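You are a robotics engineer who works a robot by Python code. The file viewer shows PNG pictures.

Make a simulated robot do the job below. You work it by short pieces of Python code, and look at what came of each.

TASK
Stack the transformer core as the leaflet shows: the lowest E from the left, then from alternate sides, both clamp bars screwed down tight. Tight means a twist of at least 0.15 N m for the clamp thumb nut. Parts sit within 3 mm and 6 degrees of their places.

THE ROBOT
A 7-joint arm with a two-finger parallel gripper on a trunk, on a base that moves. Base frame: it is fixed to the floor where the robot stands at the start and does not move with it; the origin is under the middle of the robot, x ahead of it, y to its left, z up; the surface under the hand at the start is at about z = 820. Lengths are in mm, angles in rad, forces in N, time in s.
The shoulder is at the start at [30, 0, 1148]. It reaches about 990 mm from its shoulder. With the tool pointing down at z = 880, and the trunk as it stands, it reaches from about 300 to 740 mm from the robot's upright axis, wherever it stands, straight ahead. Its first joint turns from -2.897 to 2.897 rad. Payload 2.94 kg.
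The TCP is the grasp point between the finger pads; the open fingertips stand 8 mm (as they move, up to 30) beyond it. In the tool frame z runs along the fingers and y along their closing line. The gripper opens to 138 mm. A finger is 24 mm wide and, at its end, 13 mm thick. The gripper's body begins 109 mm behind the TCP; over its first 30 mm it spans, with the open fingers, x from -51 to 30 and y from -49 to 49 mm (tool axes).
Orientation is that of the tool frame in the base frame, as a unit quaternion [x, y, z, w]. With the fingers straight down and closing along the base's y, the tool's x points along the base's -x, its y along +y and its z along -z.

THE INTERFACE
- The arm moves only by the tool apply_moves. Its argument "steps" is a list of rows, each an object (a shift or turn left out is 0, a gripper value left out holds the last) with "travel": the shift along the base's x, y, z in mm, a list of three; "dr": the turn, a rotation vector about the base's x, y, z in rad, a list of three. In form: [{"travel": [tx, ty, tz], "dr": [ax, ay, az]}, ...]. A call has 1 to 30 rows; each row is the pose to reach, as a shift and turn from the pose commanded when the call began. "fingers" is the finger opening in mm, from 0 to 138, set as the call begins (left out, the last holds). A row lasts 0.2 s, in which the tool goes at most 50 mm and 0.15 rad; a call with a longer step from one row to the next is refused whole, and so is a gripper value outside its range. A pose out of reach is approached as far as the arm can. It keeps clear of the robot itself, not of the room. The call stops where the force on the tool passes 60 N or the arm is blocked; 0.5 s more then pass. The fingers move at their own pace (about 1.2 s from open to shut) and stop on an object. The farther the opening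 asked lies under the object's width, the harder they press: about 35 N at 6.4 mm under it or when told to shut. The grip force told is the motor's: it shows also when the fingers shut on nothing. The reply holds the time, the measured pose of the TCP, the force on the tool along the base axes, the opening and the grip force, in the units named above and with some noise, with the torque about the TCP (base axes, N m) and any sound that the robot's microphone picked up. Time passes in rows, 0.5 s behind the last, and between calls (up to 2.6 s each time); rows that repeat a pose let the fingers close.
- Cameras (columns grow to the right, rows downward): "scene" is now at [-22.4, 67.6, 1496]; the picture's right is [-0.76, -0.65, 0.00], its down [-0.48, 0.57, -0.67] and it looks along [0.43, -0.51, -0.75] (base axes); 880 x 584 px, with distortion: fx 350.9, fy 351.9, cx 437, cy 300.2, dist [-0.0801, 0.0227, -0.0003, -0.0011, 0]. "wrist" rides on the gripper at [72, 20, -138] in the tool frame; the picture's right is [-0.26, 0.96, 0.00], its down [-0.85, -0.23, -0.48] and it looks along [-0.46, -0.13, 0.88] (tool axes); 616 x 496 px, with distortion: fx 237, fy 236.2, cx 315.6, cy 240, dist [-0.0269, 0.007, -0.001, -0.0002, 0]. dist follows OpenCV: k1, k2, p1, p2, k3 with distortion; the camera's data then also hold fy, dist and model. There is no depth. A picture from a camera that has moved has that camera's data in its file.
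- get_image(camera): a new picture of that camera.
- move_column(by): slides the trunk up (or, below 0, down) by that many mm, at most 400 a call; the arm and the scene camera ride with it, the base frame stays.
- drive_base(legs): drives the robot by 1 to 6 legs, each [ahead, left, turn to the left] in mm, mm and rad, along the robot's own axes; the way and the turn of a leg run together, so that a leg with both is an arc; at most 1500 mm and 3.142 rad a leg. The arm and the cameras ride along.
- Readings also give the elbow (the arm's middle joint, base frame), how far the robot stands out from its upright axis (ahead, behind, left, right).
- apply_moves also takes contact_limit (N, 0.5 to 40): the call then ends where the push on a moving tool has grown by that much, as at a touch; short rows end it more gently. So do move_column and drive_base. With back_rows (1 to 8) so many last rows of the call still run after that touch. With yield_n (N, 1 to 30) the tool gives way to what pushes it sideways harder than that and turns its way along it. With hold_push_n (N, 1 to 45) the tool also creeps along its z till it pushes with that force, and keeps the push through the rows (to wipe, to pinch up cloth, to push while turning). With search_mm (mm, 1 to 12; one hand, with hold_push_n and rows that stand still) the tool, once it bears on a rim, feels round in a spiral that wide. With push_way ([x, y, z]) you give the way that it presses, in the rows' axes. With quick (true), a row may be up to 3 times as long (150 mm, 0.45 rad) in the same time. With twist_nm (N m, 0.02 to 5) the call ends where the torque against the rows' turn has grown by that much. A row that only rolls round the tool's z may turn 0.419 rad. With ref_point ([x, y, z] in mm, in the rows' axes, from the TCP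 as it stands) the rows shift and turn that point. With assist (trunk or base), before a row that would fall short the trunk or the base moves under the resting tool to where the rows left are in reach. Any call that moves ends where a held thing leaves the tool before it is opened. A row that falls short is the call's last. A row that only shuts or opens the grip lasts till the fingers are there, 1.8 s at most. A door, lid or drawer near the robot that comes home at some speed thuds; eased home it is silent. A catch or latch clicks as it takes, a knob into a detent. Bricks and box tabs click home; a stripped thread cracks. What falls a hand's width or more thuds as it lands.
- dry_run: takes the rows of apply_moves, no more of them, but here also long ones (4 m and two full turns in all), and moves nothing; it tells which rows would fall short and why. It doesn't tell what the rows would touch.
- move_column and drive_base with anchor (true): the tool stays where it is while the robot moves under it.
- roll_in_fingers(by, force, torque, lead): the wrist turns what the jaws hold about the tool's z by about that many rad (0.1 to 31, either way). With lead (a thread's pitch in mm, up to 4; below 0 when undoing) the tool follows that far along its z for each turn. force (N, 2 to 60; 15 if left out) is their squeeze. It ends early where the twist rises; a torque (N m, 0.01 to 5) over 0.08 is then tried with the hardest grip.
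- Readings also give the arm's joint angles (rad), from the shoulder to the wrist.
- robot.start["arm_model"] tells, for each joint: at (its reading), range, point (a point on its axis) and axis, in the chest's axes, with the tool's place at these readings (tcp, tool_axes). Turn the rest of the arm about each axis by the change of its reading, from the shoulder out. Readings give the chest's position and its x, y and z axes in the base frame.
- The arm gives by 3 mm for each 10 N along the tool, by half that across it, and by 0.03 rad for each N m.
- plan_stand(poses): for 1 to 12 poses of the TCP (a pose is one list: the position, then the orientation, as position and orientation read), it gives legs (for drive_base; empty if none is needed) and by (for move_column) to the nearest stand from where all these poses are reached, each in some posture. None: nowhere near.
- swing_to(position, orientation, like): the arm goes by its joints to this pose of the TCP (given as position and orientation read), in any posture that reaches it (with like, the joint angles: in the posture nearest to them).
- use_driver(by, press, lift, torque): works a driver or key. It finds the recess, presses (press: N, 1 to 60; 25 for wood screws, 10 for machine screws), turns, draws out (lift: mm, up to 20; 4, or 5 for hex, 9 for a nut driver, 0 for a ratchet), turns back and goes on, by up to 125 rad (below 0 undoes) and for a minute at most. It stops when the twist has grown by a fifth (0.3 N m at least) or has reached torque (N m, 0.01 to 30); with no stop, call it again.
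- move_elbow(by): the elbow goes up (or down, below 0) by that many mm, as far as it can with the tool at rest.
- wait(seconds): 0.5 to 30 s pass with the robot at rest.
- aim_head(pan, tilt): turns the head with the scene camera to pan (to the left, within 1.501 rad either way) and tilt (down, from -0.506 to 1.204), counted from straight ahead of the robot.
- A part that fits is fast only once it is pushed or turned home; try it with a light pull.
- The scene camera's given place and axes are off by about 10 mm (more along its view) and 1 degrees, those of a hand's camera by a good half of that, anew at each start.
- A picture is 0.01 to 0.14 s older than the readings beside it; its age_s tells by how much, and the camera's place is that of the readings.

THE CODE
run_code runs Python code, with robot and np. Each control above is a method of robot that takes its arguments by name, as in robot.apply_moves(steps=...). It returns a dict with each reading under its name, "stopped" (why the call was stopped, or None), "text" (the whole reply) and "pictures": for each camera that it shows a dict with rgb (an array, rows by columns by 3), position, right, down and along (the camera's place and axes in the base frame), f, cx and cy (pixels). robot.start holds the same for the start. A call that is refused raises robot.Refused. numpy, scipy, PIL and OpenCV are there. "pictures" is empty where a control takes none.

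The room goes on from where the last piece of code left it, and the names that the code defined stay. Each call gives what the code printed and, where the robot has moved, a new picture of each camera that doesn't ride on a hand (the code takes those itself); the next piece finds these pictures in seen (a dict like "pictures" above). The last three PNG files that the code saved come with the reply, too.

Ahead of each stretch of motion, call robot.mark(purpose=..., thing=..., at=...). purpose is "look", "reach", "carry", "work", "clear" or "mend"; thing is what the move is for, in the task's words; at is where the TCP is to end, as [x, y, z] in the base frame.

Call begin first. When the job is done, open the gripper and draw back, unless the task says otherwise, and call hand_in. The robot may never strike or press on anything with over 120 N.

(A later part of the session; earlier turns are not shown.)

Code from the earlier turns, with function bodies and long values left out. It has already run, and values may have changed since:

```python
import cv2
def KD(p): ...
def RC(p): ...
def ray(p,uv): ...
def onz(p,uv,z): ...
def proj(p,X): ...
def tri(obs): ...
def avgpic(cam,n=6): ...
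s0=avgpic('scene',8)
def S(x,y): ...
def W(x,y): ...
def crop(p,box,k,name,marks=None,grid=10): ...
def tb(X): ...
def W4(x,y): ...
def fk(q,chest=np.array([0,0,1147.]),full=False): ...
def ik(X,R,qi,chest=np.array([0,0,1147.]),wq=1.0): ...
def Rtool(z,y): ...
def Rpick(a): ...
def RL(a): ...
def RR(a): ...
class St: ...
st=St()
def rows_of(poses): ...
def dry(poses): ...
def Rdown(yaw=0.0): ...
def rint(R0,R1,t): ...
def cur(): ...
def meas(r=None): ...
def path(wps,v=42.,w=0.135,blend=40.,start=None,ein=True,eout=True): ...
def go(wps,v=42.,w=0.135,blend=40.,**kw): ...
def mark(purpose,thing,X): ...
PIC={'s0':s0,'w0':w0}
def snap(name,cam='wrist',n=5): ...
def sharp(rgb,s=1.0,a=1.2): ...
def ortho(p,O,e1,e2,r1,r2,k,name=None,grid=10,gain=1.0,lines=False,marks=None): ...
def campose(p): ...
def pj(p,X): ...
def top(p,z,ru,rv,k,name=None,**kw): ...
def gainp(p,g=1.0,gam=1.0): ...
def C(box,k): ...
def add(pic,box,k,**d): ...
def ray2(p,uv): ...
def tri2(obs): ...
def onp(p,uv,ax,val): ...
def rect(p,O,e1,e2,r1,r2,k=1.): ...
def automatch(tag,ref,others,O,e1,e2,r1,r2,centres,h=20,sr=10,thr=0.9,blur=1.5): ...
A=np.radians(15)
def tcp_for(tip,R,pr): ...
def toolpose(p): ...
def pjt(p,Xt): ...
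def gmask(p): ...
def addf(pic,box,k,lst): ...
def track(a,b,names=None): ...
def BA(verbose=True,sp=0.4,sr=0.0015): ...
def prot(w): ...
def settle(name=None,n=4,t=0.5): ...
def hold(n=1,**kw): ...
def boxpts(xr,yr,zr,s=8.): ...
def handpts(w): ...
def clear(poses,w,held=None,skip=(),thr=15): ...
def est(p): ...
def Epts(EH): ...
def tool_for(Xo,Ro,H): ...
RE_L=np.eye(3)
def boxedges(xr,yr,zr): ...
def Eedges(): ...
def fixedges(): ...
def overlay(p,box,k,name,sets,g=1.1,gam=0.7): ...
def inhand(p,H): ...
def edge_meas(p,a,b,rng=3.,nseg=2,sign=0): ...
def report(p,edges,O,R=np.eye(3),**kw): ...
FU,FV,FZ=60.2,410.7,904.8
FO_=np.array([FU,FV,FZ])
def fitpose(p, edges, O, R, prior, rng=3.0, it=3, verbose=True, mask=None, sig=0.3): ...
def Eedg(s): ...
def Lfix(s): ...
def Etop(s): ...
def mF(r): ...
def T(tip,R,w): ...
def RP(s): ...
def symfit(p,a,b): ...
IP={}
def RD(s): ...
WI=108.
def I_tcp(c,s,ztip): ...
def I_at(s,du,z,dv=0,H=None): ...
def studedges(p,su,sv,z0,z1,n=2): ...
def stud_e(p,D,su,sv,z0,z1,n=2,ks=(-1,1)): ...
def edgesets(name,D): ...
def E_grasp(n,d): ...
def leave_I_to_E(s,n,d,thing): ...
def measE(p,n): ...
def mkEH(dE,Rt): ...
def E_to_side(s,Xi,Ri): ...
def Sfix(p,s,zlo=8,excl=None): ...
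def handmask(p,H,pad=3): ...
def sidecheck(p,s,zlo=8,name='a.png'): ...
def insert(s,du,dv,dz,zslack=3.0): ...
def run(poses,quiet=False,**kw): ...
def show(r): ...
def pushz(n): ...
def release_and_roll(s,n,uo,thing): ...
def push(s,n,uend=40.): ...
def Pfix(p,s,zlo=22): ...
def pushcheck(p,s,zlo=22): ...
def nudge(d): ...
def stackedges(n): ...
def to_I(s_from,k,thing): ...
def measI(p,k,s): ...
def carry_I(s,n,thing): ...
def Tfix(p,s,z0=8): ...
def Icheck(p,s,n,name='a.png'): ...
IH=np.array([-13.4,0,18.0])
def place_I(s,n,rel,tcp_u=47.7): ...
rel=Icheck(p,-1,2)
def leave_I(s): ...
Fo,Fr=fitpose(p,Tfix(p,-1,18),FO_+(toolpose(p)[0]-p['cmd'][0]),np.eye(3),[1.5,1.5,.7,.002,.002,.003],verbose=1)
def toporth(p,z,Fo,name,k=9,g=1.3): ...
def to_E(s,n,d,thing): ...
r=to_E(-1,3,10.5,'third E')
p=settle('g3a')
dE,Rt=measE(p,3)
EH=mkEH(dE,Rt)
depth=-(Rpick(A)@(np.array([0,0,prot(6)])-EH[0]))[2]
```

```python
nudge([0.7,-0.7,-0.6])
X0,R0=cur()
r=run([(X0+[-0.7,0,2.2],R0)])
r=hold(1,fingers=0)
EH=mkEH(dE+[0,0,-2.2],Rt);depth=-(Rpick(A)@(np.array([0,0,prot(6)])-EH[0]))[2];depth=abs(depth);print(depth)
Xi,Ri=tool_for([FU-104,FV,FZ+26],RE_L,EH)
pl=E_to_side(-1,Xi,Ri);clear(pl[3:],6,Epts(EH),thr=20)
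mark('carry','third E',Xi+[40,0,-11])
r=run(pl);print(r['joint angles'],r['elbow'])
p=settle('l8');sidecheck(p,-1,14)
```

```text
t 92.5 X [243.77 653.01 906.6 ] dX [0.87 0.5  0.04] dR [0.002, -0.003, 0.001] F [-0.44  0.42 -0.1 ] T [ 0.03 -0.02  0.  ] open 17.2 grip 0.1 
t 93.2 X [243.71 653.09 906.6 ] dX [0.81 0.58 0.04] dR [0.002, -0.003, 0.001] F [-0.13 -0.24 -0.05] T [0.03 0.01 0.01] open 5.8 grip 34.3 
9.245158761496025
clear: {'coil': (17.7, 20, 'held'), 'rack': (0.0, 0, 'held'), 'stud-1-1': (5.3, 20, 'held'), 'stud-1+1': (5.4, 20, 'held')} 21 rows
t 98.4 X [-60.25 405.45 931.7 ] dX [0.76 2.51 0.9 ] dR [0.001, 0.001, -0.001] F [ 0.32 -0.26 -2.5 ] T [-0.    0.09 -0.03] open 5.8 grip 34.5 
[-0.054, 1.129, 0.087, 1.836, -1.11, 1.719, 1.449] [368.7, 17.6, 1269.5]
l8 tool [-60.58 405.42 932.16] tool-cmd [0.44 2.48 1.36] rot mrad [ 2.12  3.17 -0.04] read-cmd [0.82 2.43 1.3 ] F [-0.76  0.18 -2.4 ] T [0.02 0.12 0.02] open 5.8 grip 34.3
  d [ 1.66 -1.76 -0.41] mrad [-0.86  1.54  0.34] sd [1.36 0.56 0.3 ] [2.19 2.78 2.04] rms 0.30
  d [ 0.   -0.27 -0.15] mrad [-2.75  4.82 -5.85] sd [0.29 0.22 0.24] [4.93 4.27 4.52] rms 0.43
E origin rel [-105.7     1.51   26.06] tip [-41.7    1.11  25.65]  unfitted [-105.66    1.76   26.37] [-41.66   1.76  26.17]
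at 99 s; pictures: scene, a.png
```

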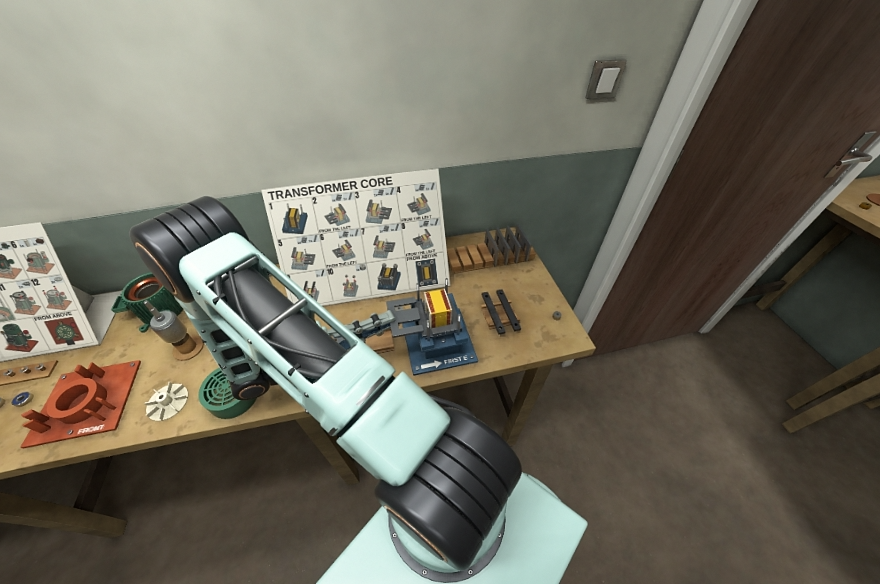

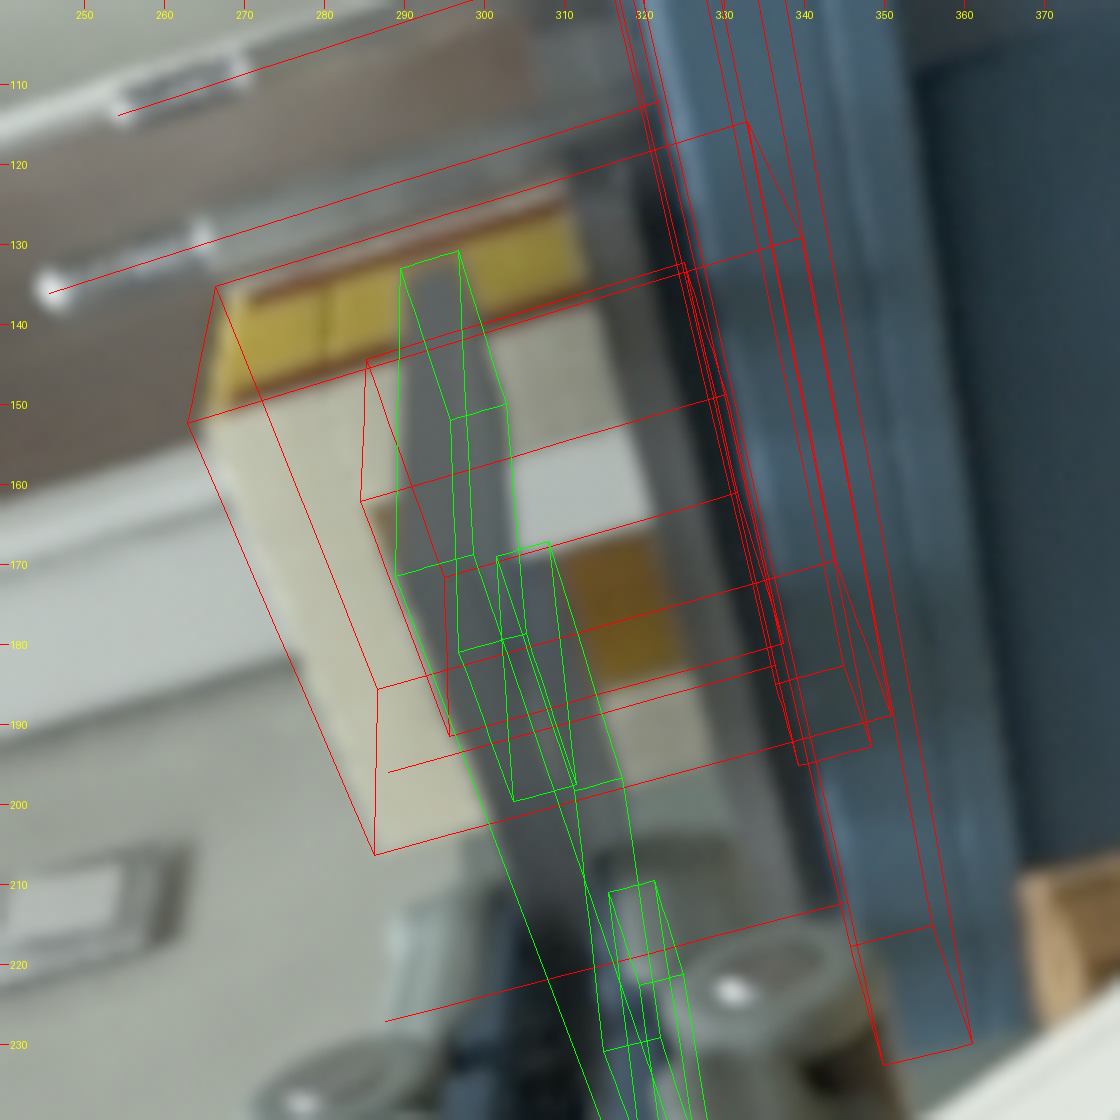

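```python
def scene_now(box=(408,350,480,378),n=4):
    s=avgpic('scene',n)
    g=lambda p:cv2.cvtColor(p['rgb'],cv2.COLOR_RGB2GRAY).astype(np.float32)
    M=np.eye(2,3,dtype=np.float32);m=np.zeros((584,880),np.uint8);m[box[1]:box[3],box[0]:box[2]]=255
    cc,M=cv2.findTransformECC(g(s),g(s0),M,cv2.MOTION_TRANSLATION,(3,50,1e-5),m,1)
    q=dict(s0);q['rgb']=s['rgb'];q['cx']=s0['cx']-M[0,2];q['cy']=s0['cy']-M[1,2];print('  shift',-M[:,2],'cc %.3f'%cc);return q
s=scene_now()
ed=[e for e in Etop(1) if e[0]!='tip']+[('tipT',(64,-12,3),(64,12,3)),('tipN',(64,-45,3),(64,-35,3),{'n':1})]
Xs,Rs=fitpose(s,ed,FO_+[-104,2,26.5],np.eye(3),[3,3,.1,.003,.003,.01],verbose=2,rng=1.5);print(Xs-FO_)
overlay(s,(380,275,475,350),13,'b.png',[(fixedges(),(255,0,0)),(Xs+Eedges()@Rs.T,(0,255,0))])
```

```text
shift [-0.24 -0.2 ] cc 0.965
  d [ 0.17 -0.55 -0.  ] mrad [-0.47  0.15 -0.9 ] sd [0.31 0.46 0.1 ] [2.98 3.   7.28] rms 0.30
   [('back1', -0.35), ('back2', 0.11), ('sp1', 0.25), ('sp2', -0.93), ('far', 0.02), ('far', -0.12), ('tongF', -0.12), ('tongF', -0.09), ('legN', 0.15), ('legN', 0.13), ('tipT', 0.18), ('tipT', 0.06), ('tipN', 0.0)]
[-103.83    1.45   26.5 ]
at 99 s; pictures: b.png
```

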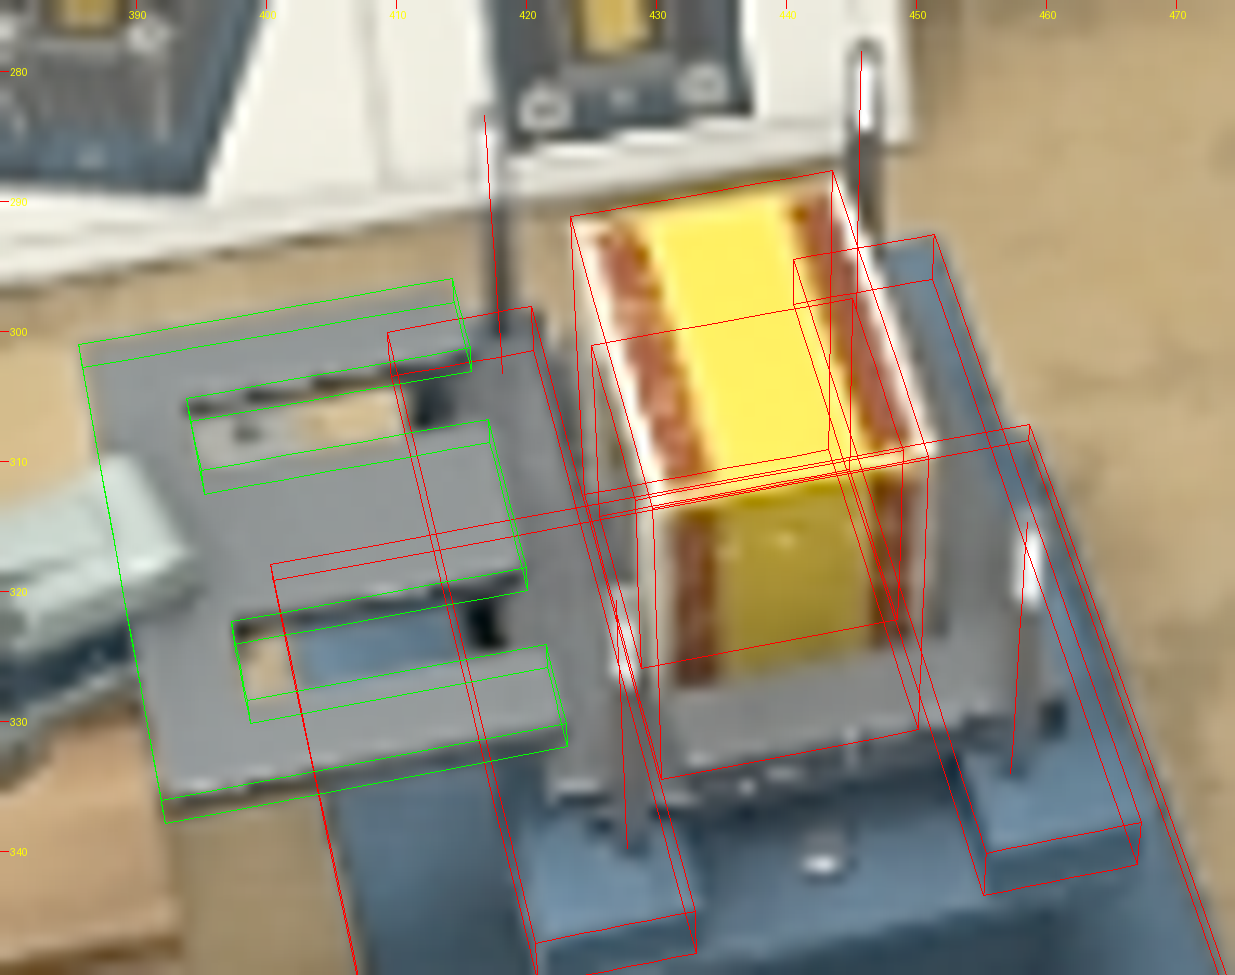

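```python
r=insert(-1,40.2,-1.5,-11.3)
p=settle('l9');print(mF(st.last))
s=scene_now()
ed=[e for e in Etop(1) if e[0] in('back1','back2','sp1')]+[('far',(3,48,3),(25,48,3),{'n':1}),('tongF',(19,16,3),(36,16,3),{'n':1}),('legN',(19,-32,3),(28,-32,3),{'n':1})]
Xs,Rs=fitpose(s,ed,FO_+[-63.6,0,15],np.eye(3),[3,3,.1,.003,.003,.01],verbose=2,rng=1.5);print(Xs-FO_)
overlay(s,(390,275,475,350),13,'b.png',[(Xs+Eedges()@Rs.T,(0,255,0))])
crop(gainp(p,1.1,0.7),(240,100,380,240),8,'a.png')
```

```text
t 101.3 X [-18.67 404.14 922.3 ] dX [ 2.14  2.7  -0.2 ] dR [0.001, 0.002, -0.001] F [-0.24  0.32 -2.2 ] T [-0.02  0.13 -0.01] open 5.8 grip 34.1 
t 102.4 X [-19.47 403.04 922.2 ] dX [1.35 1.6  0.  ] dR [0.0, 0.003, 0.002] F [-0.36 -0.02 -2.4 ] T [0.01 0.09 0.05] open 5.8 grip 34.0 STOP stopped in row 3: the force on the tool changed by as much as was asked; the commanded pose now lies on the row's line, as far along as the tool got
l9 tool [-20.47 402.88 921.41] tool-cmd [ 0.34  1.44 -0.79] rot mrad [1.65 0.61 5.58] read-cmd [ 1.25  1.4  -0.3 ] F [ 0.25  2.32 -1.8 ] T [-0.01  0.07  0.16] open 5.8 grip 34.7
[-0.    1.01 -1.89]
  shift [-0.21 -0.18] cc 0.967
  d [-0.06  0.6   0.  ] mrad [0.35 0.03 1.52] sd [0.38 0.59 0.1 ] [3.01 3.   7.87] rms 0.13
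   [('back1', -0.06), ('back2', 0.06), ('sp1', 0.01), ('far', 0.27), ('tongF', -0.05), ('legN', -0.12)]
[-63.66   0.6   15.  ]
at 103 s; pictures: scene, b.png, a.png
```

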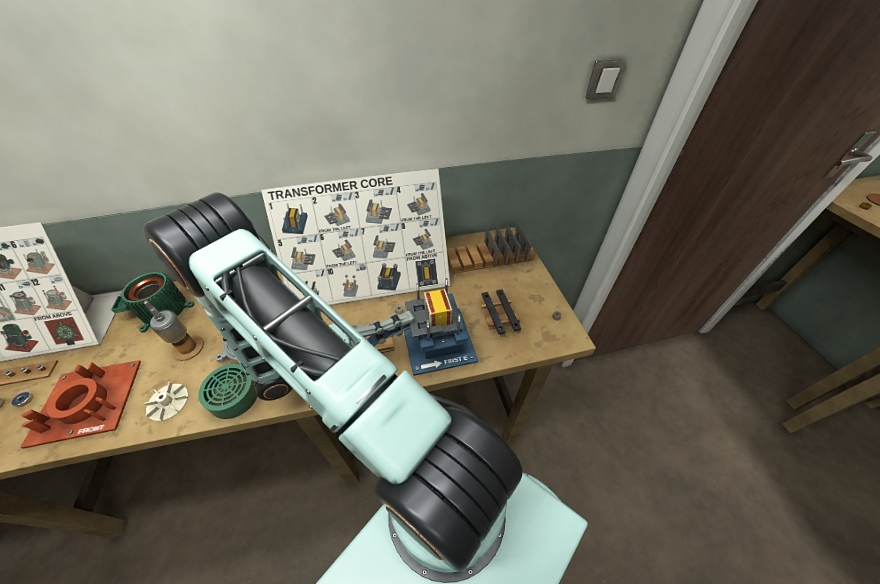

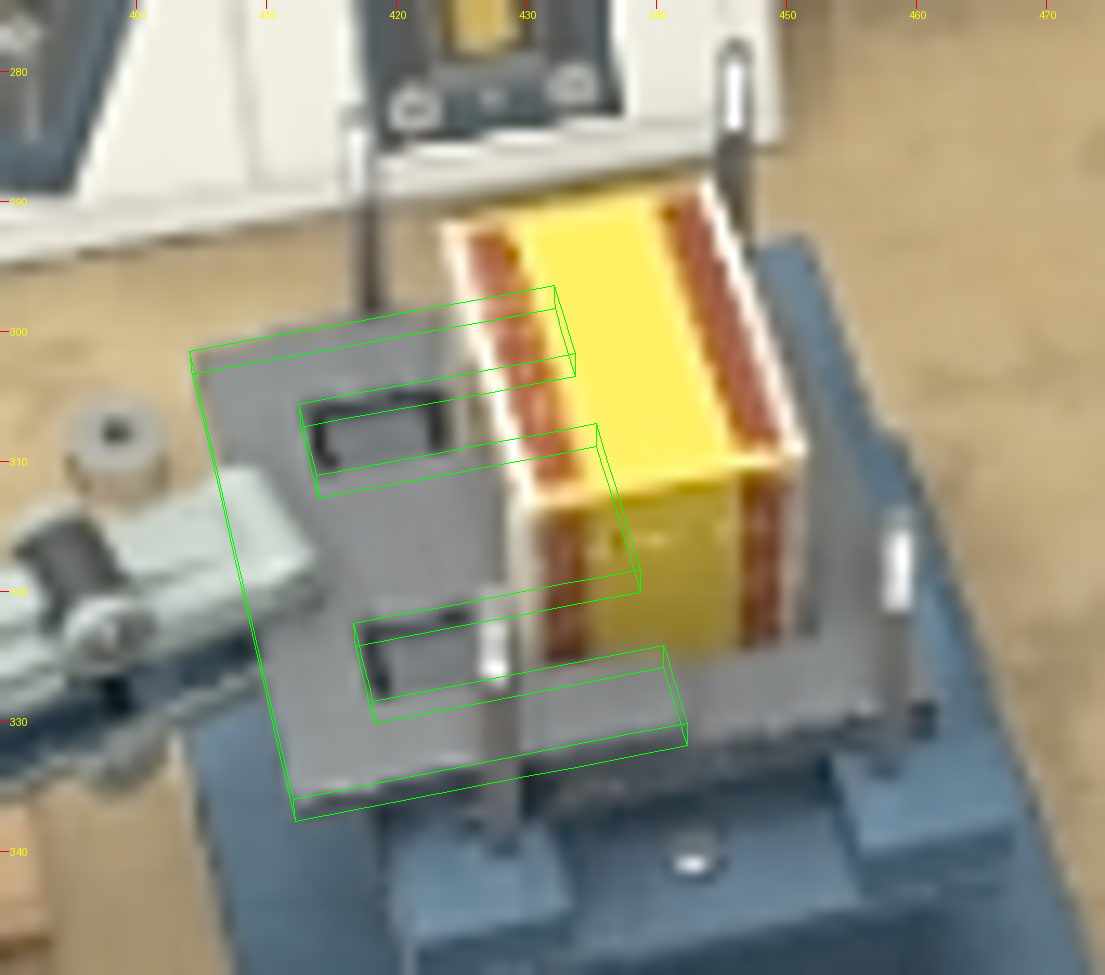

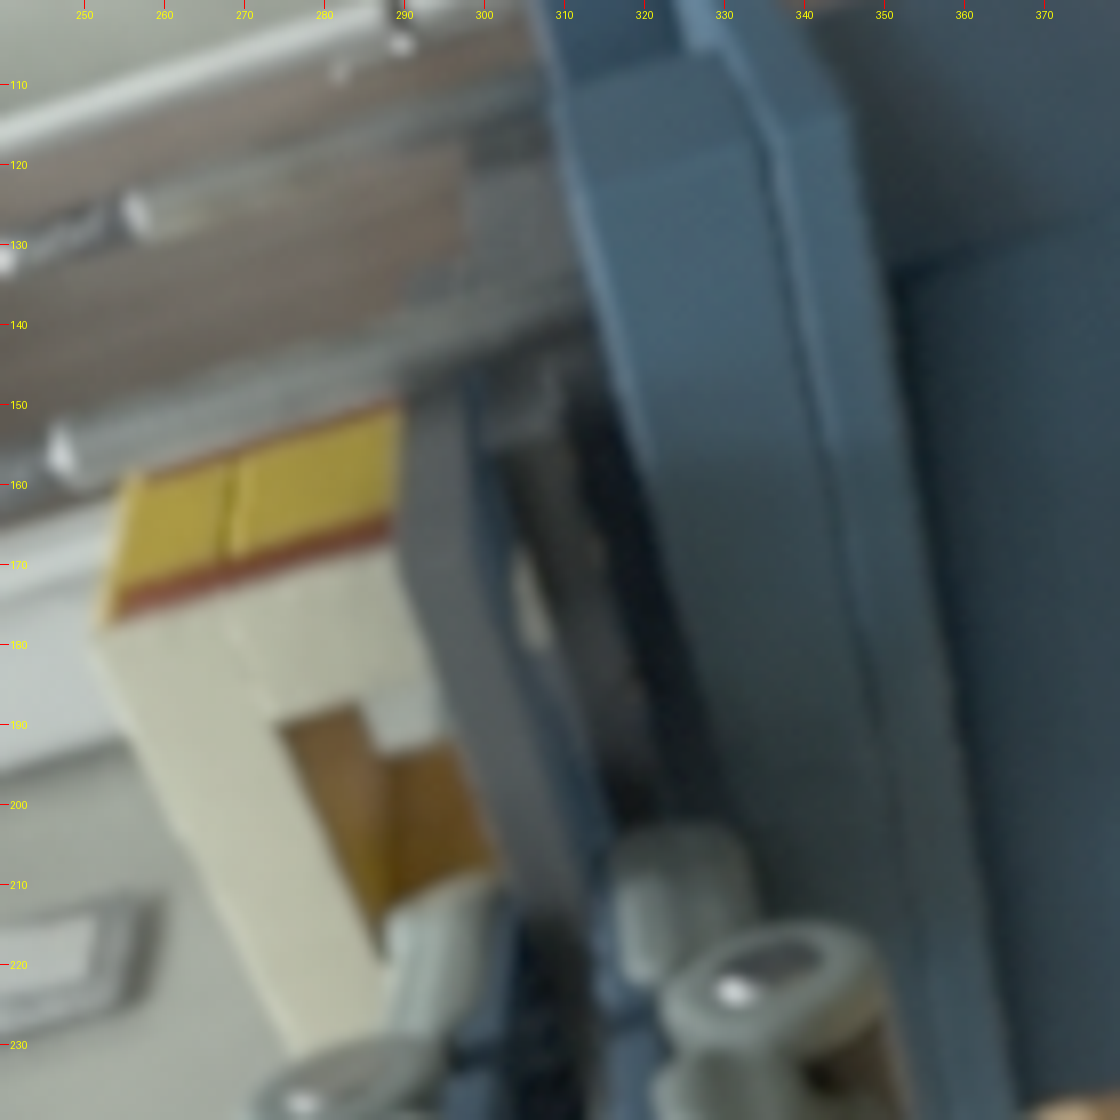

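```python
sidecheck(PIC['l9'],-1,20)
```

```text
d [ 0.68 -1.44  1.08] mrad [-0.87  1.1   0.22] sd [0.69 0.38 0.21] [2.21 2.36 2.01] rms 0.28
  d [-0.03 -0.04  1.18] mrad [29.85 -9.54  0.5 ] sd [0.3  0.47 0.39] [8.83 6.04 4.8 ] rms 0.55
E origin rel [-64.57  -0.    17.44] tip [-0.57  0.36 18.09]  unfitted [-64.52   0.04  16.33] [-0.52  0.4  16.29]
at 103 s; pictures: a.png
```

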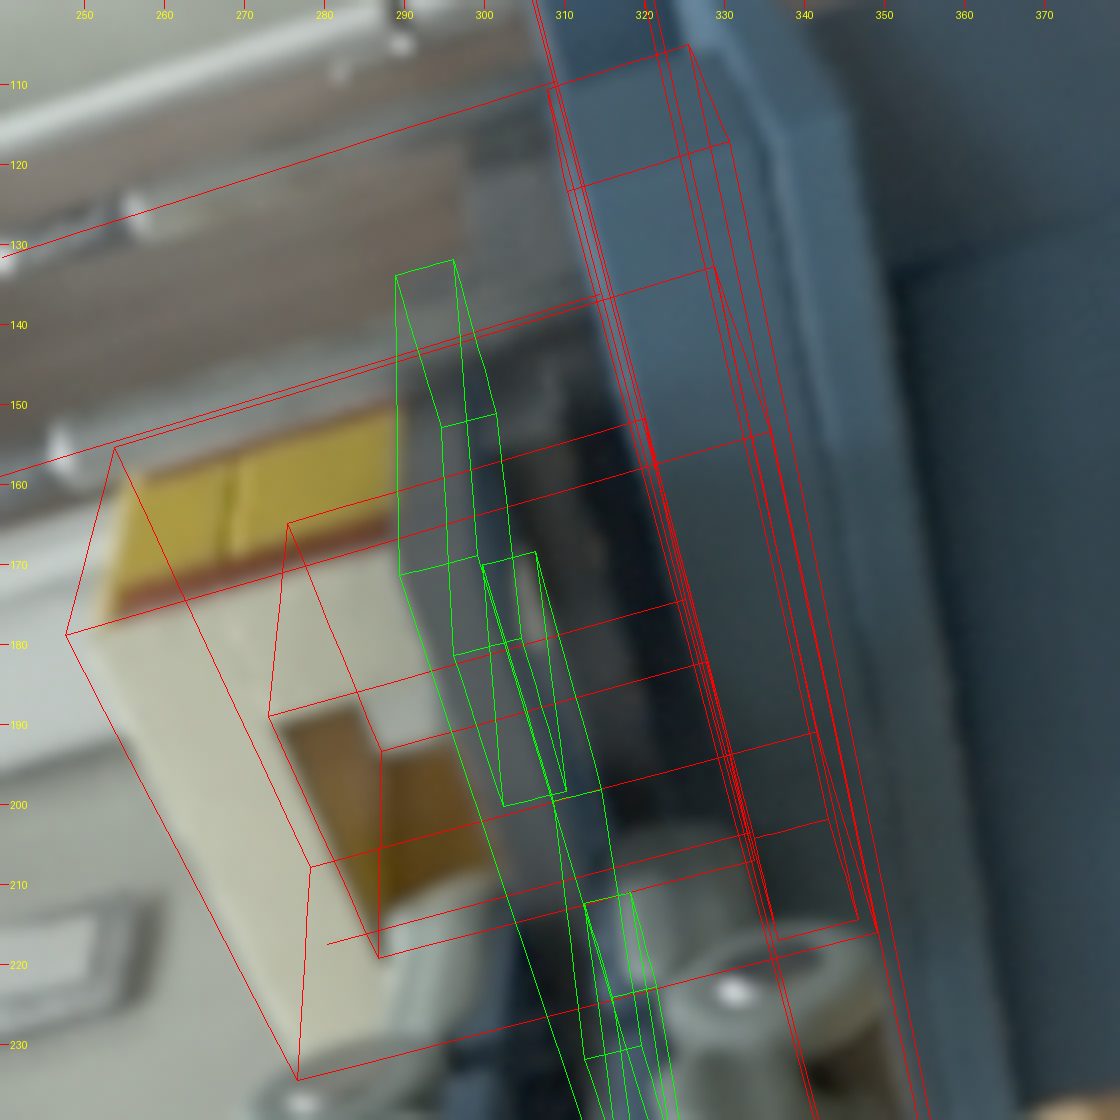

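```python
X0,R0=cur()
r=run([(X0+[0.2,0.4,-0.8],R0),(X0+[0.3,0.5,-1.5],R0)])
nudge([0.6,1.2,0.2])
def pushz(n,low=None): return FZ+(max(0,n-2) if low is None else low-1)*6+1.5+12
r=release_and_roll(-1,3,64,'third E')
p=settle('l10');print(r['joint angles'])
Fo,Fr=pushcheck(p,-1,24)
crop(gainp(p,1.1,0.7),(200,90,440,290),5,'a.png')
```

```text
t 103.8 X [-19.61 402.56 921.  ] dX [0.91 0.62 0.3 ] dR [0.003, 0.001, 0.001] F [ 0.54  0.28 -0.9 ] T [0.03 0.02 0.02] open 5.8 grip 34.2 
t 105.3 X [-40.03 403.06 921.7 ] dX [ 0.89 -0.09 -0.7 ] dR [0.001, 0.001, -0.001] F [ 0.06 -0.08  0.7 ] T [-0.01  0.01 -0.01] open 12.7 grip 0.0 
clear: {} 14 rows
t 108.5 X [-38.25 411.16 924.1 ] dX [-0.46  0.46 -0.2 ] dR [-0.001, 0.001, 0.001] F [ 1.28 -0.04  0.1 ] T [-0.01  0.    0.04] open 40.1 grip 0.0 
l10 tool [-37.57 411.53 924.64] tool-cmd [0.22 0.83 0.34] rot mrad [-0.29  2.56  1.72] read-cmd [-0.54  0.4  -0.3 ] F [-0.1 -0.7  0.7] T [ 0.01 -0.01 -0.02] open 40.1 grip 0.1
[0.03, 1.189, 0.037, 1.648, -0.969, 1.775, -0.234]
  d [-0.24 -0.77 -0.73] mrad [ 0.59 -0.22 -0.13] sd [0.46 0.14 0.17] [1.89 2.01 1.97] rms 0.12
  pad bottom corner rel [-67.78   0.82   8.56] cmd [-67.99   0.     7.9 ]
at 109 s; pictures: scene, a.png
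```

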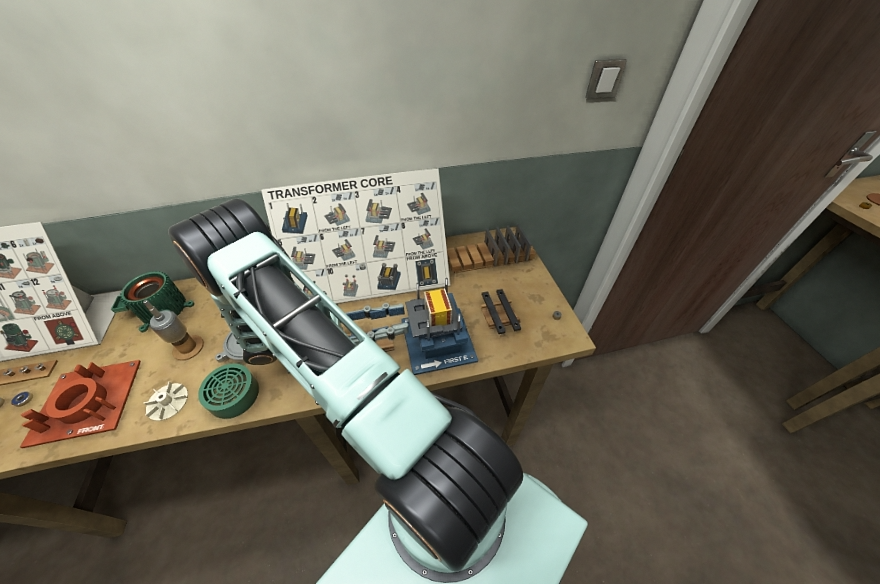

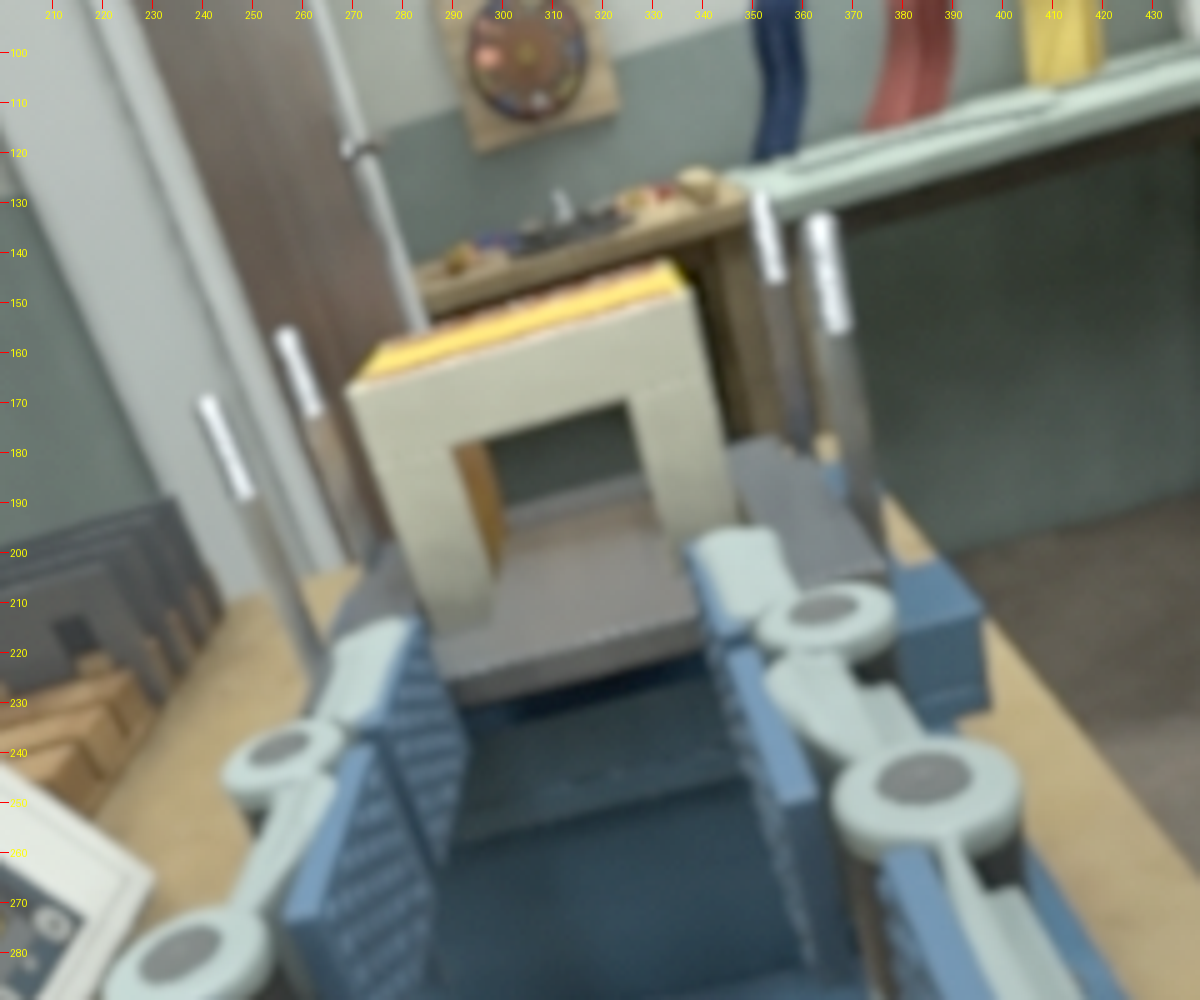

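```python
r=push(-1,3,40.2)
p=settle('l11');Fo,Fr=pushcheck(p,-1,24)
overlay(p,(200,90,440,290),4,'b.png',[(stackedges(3)-FO_+Fo,(0,255,0))])
ZT=832.4
def to_I(s_from,k,thing):
    s=-s_from;X0,R0=cur();Xg=I_tcp(IP[k],s,ZT)
    if s_from>0: wps=[(X0+[20,0,8],R0,10),([175,415,1005],rint(R0,RD(s),0.45),50),([70,420,1040],rint(R0,RD(s),0.9),50),([min(Xg[0]+25,-50),Xg[1],1010],RD(s),50),(Xg+[0,0,24],RD(s))]
    else: wps=[(X0+[-22,0,6],R0,12),([(Xg[0]-70)/2,425,max(945,X0[2]+15)],rint(R0,RD(s),0.55),60),(Xg+[0,0,60],RD(s),25),(Xg+[0,0,24],RD(s))]
    pl=path(wps);clear(pl[1:],WI,thr=15)
    pl+=[(Xg+[0,0,dz],RD(s)) for dz in (13,4,0)]
    mark('reach',thing,Xg)
    return run(pl,fingers=WI)
if not r['stopped']:
    r=to_I(-1,3,'third I bar')
    p=settle('i9');print(r['joint angles'])
    h=measI(p,3,1)
    crop(gainp(p,1.1,0.7),(170,130,470,350),4,'a.png')
```

```text
t 110.8 X [-11.05 411.15 923.6 ] dX [-1.06  0.45 -0.7 ] dR [-0.0, 0.003, 0.001] F [-0.54 -0.78  0.8 ] T [-0.   -0.01 -0.03] open 40.1 grip 0.1 
l11 tool [ -9.92 411.67 924.87] tool-cmd [0.07 0.97 0.57] rot mrad [0.64 1.72 1.2 ] read-cmd [-1.14  0.39 -0.8 ] F [-0.06  0.08  0.1 ] T [-0.03  0.   -0.03] open 40.1 grip 0.1
  d [ 0.28 -0.6  -0.17] mrad [ 0.74 -0.07 -0.25] sd [0.38 0.13 0.16] [1.89 1.99 1.97] rms 0.10
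  pad bottom corner rel [-40.49   0.64   8.02] cmd [-40.19   0.     7.9 ]
clear: {} 14 rows
t 115.4 X [-115.9  440.   856.4] dX [0.06 0.14 0.3 ] dR [0.002, -0.001, -0.006] F [ 0.62  0.84 -0.8 ] T [-0.01 -0.02  0.03] open 108.5 grip 0.1 
i9 tool [-116.33  438.5   855.27] tool-cmd [-0.37 -1.35 -0.83] rot mrad [ 4.85 -0.4  -3.42] read-cmd [ 0.1  -0.08  0.  ] F [-0.1 -0.2  1. ] T [-0.01  0.02  0.  ] open 108.5 grip 0.1
[0.771, 0.653, 0.426, 2.051, -0.513, 0.539, -0.895]
  d [-0.38  1.17 -0.05] mrad [-0.06  0.23  4.15] sd [0.23 0.18 0.37] [2.   2.01 4.42] rms 0.14
  in hand [-14.49  -1.02  21.35] yaw mrad 7.577981129363904
at 116 s; pictures: scene, b.png, a.png
```

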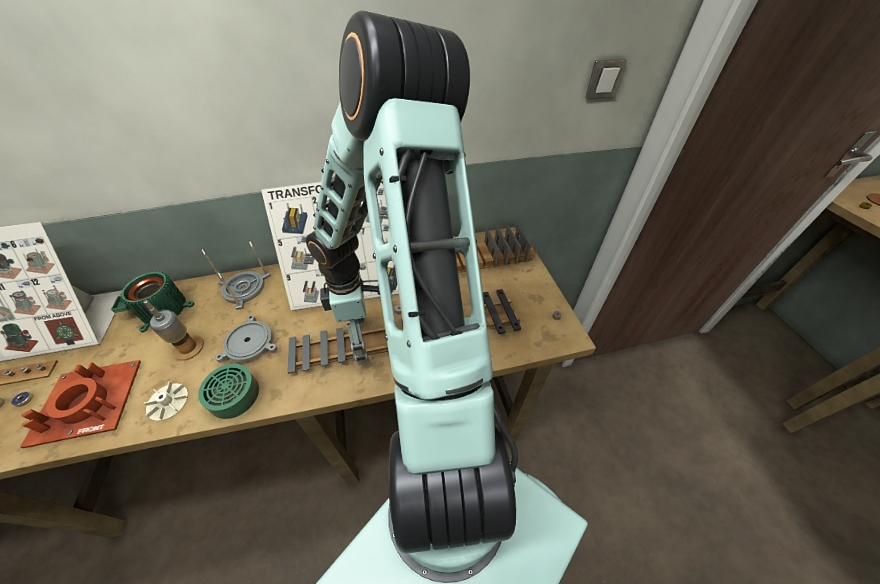

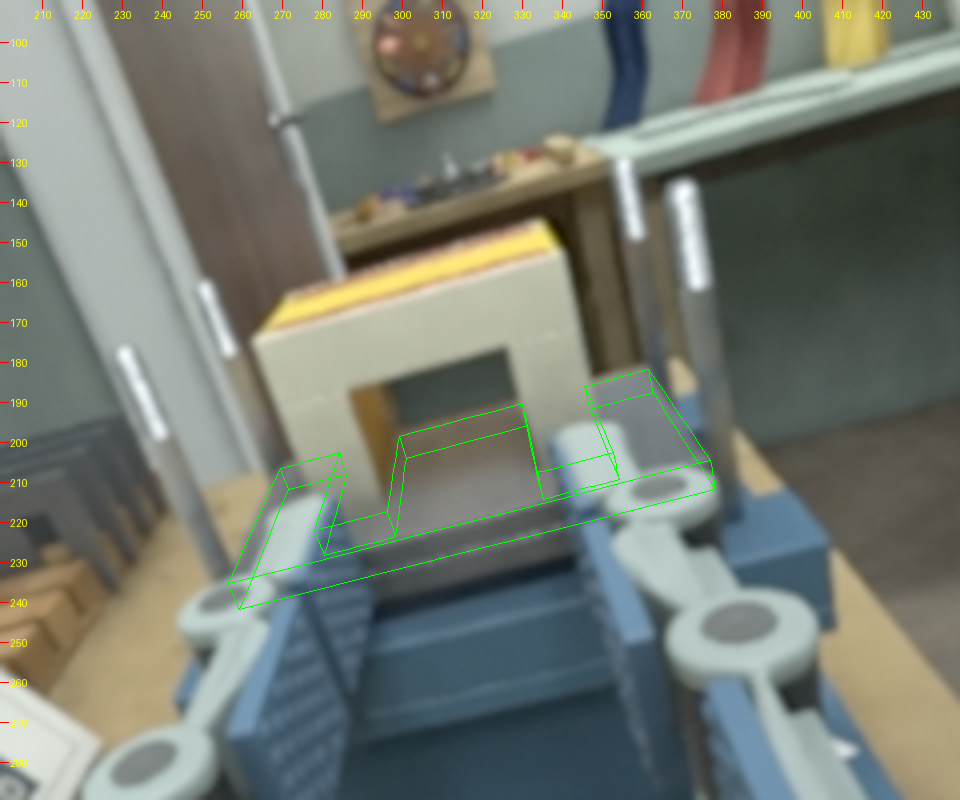

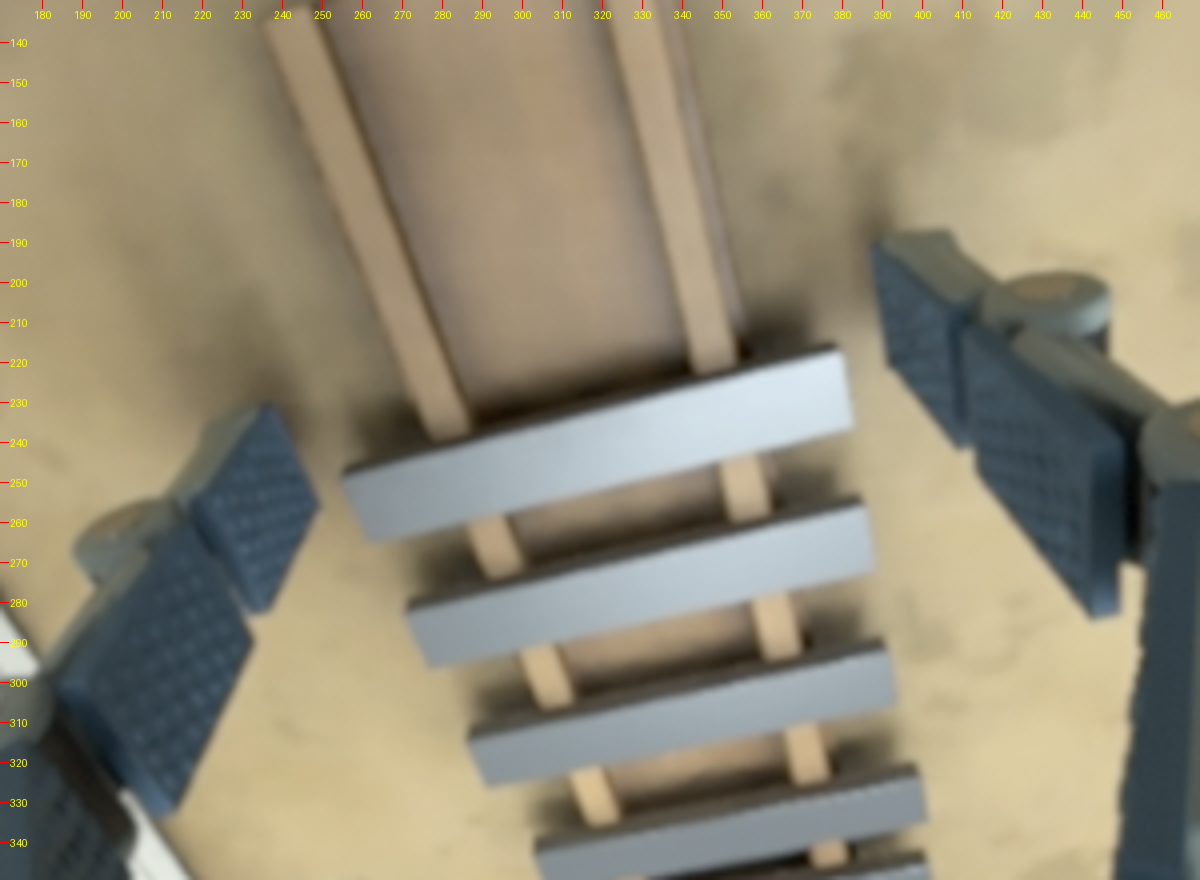

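```python
IH=np.array([h[0],0,h[2]])
r=carry_I(1,3,'third I bar')
p=settle('i10');rel=Icheck(p,1,3)
```

```text
t 117.1 X [-115.92  439.86  856.4 ] dX [0.04 0.   0.3 ] dR [0.002, -0.001, -0.006] F [0.07 0.26 0.09] T [-0.04  0.01  0.01] open 95.9 grip 33.9 
clear: {'Irest': (14.1, 0, 'held'), 'stud+1-1': (3.9, 12, 'held'), 'stud+1+1': (4.1, 12, 'held')} 13 rows
t 120.4 X [121.98 407.71 947.8 ] dX [ 1.29 -2.99  0.65] dR [0.002, -0.001, -0.004] F [-0.44 -0.58 -0.8 ] T [ 0.01 -0.01  0.01] open 95.9 grip 33.6 
i10 tool [121.07 406.9  948.09] tool-cmd [ 0.38 -3.8   0.94] rot mrad [ 1.53 -0.54 -1.66] read-cmd [ 1.37 -2.93  0.45] F [0.42 0.94 0.4 ] T [0.02 0.   0.01] open 95.9 grip 33.6
  d [0.59 1.67 0.16] mrad [-0.16  1.33  1.71] sd [0.24 0.16 0.25] [1.96 2.36 2.62] rms 0.30
  d [ 0.08 -0.06  0.02] mrad [0.1  0.23 7.05] sd [0.17 0.16 0.26] [1.99 2.01 4.15] rms 0.19
  I rel [45.47 -1.75 20.92] [ 1.79 -1.64  3.68] by cmd [46.  0. 21.]
at 121 s; pictures: scene, a.png
```

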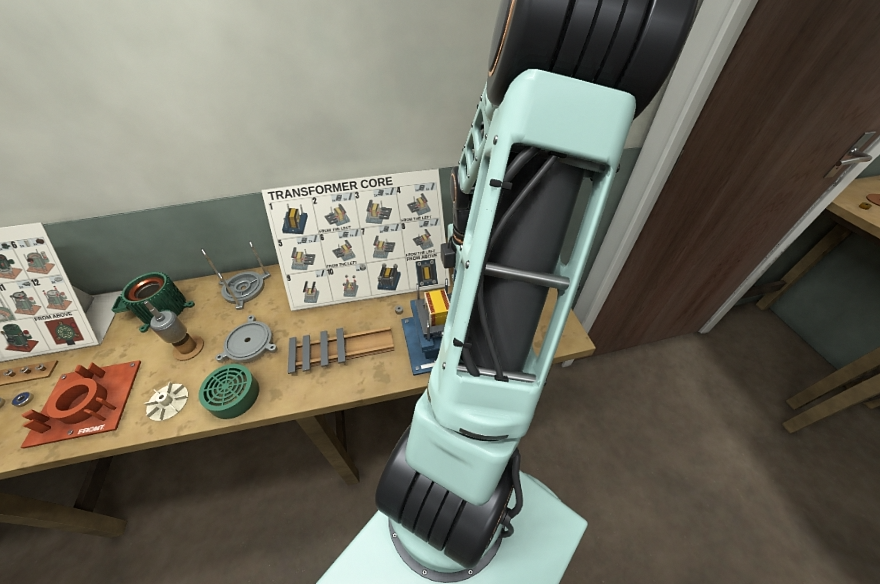

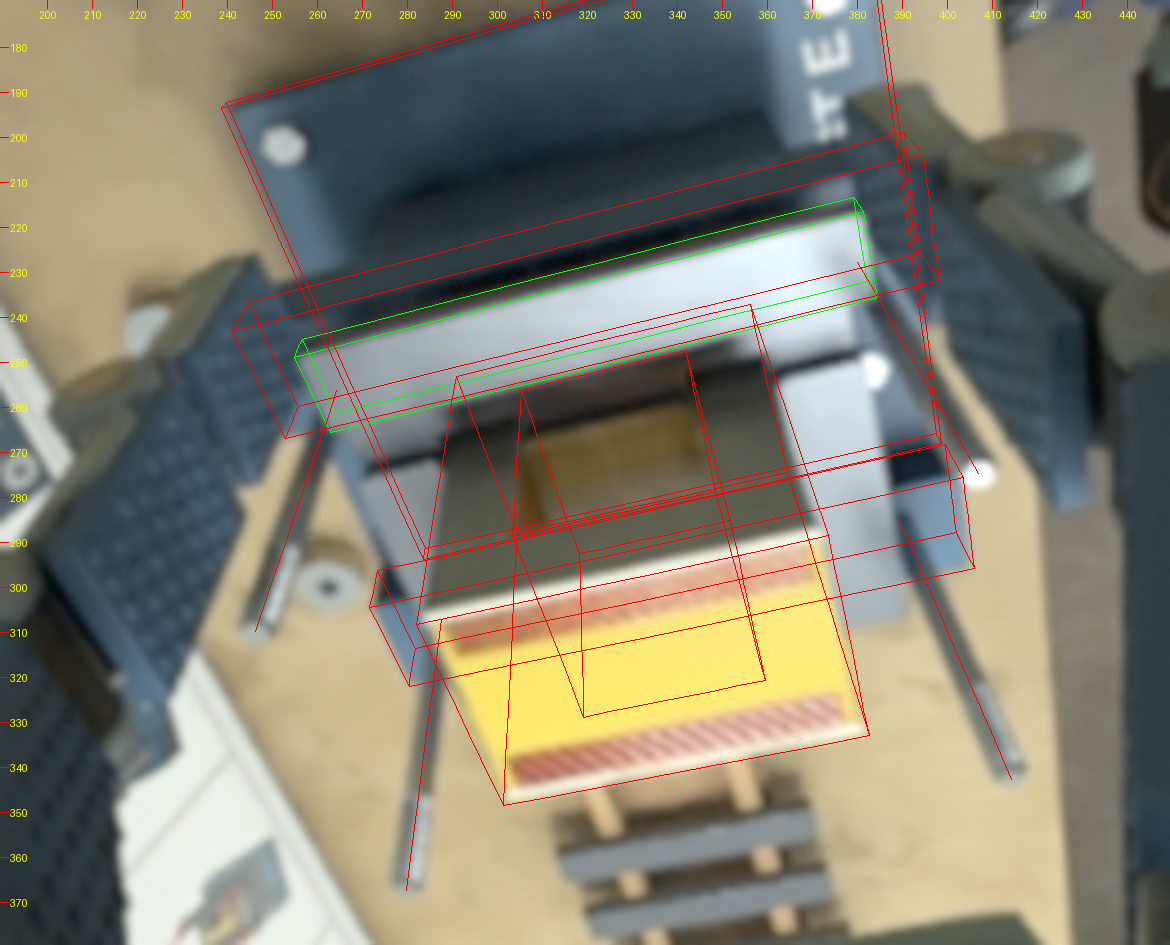

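```python
r=place_I(1,3,rel,47.8)
p=settle('i11');print(mF(st.last));rel=Icheck(p,1,3)
```

```text
t 122.3 X [108.47 410.66 940.3 ] dX [-0.06 -1.79 -1.04] dR [0.002, -0.001, -0.006] F [ 0.89 -3.34  0.5 ] T [-0.01  0.03  0.03] open 95.9 grip 34.2 
i11 tool [107.76 411.27 940.7 ] tool-cmd [-0.77 -1.18 -0.63] rot mrad [-1.28  0.41 -2.53] read-cmd [-0.06 -1.79 -1.14] F [ 0.59 -2.94 -0.3 ] T [-0.01 -0.01  0.06] open 95.9 grip 33.9
[ 0.26 -2.86  0.13]
  d [0.68 0.5  0.02] mrad [-0.04  0.99  0.66] sd [0.23 0.15 0.25] [1.94 2.11 2.43] rms 0.31
  d [ 0.05 -0.08  0.1 ] mrad [0.08 0.38 4.66] sd [0.2  0.16 0.27] [1.99 2.05 5.38] rms 0.26
  I rel [33.19  1.15 15.3 ] [-1.16 -0.21  1.46] by cmd [33.84  1.75 15.18]
at 123 s; pictures: scene, a.png
```

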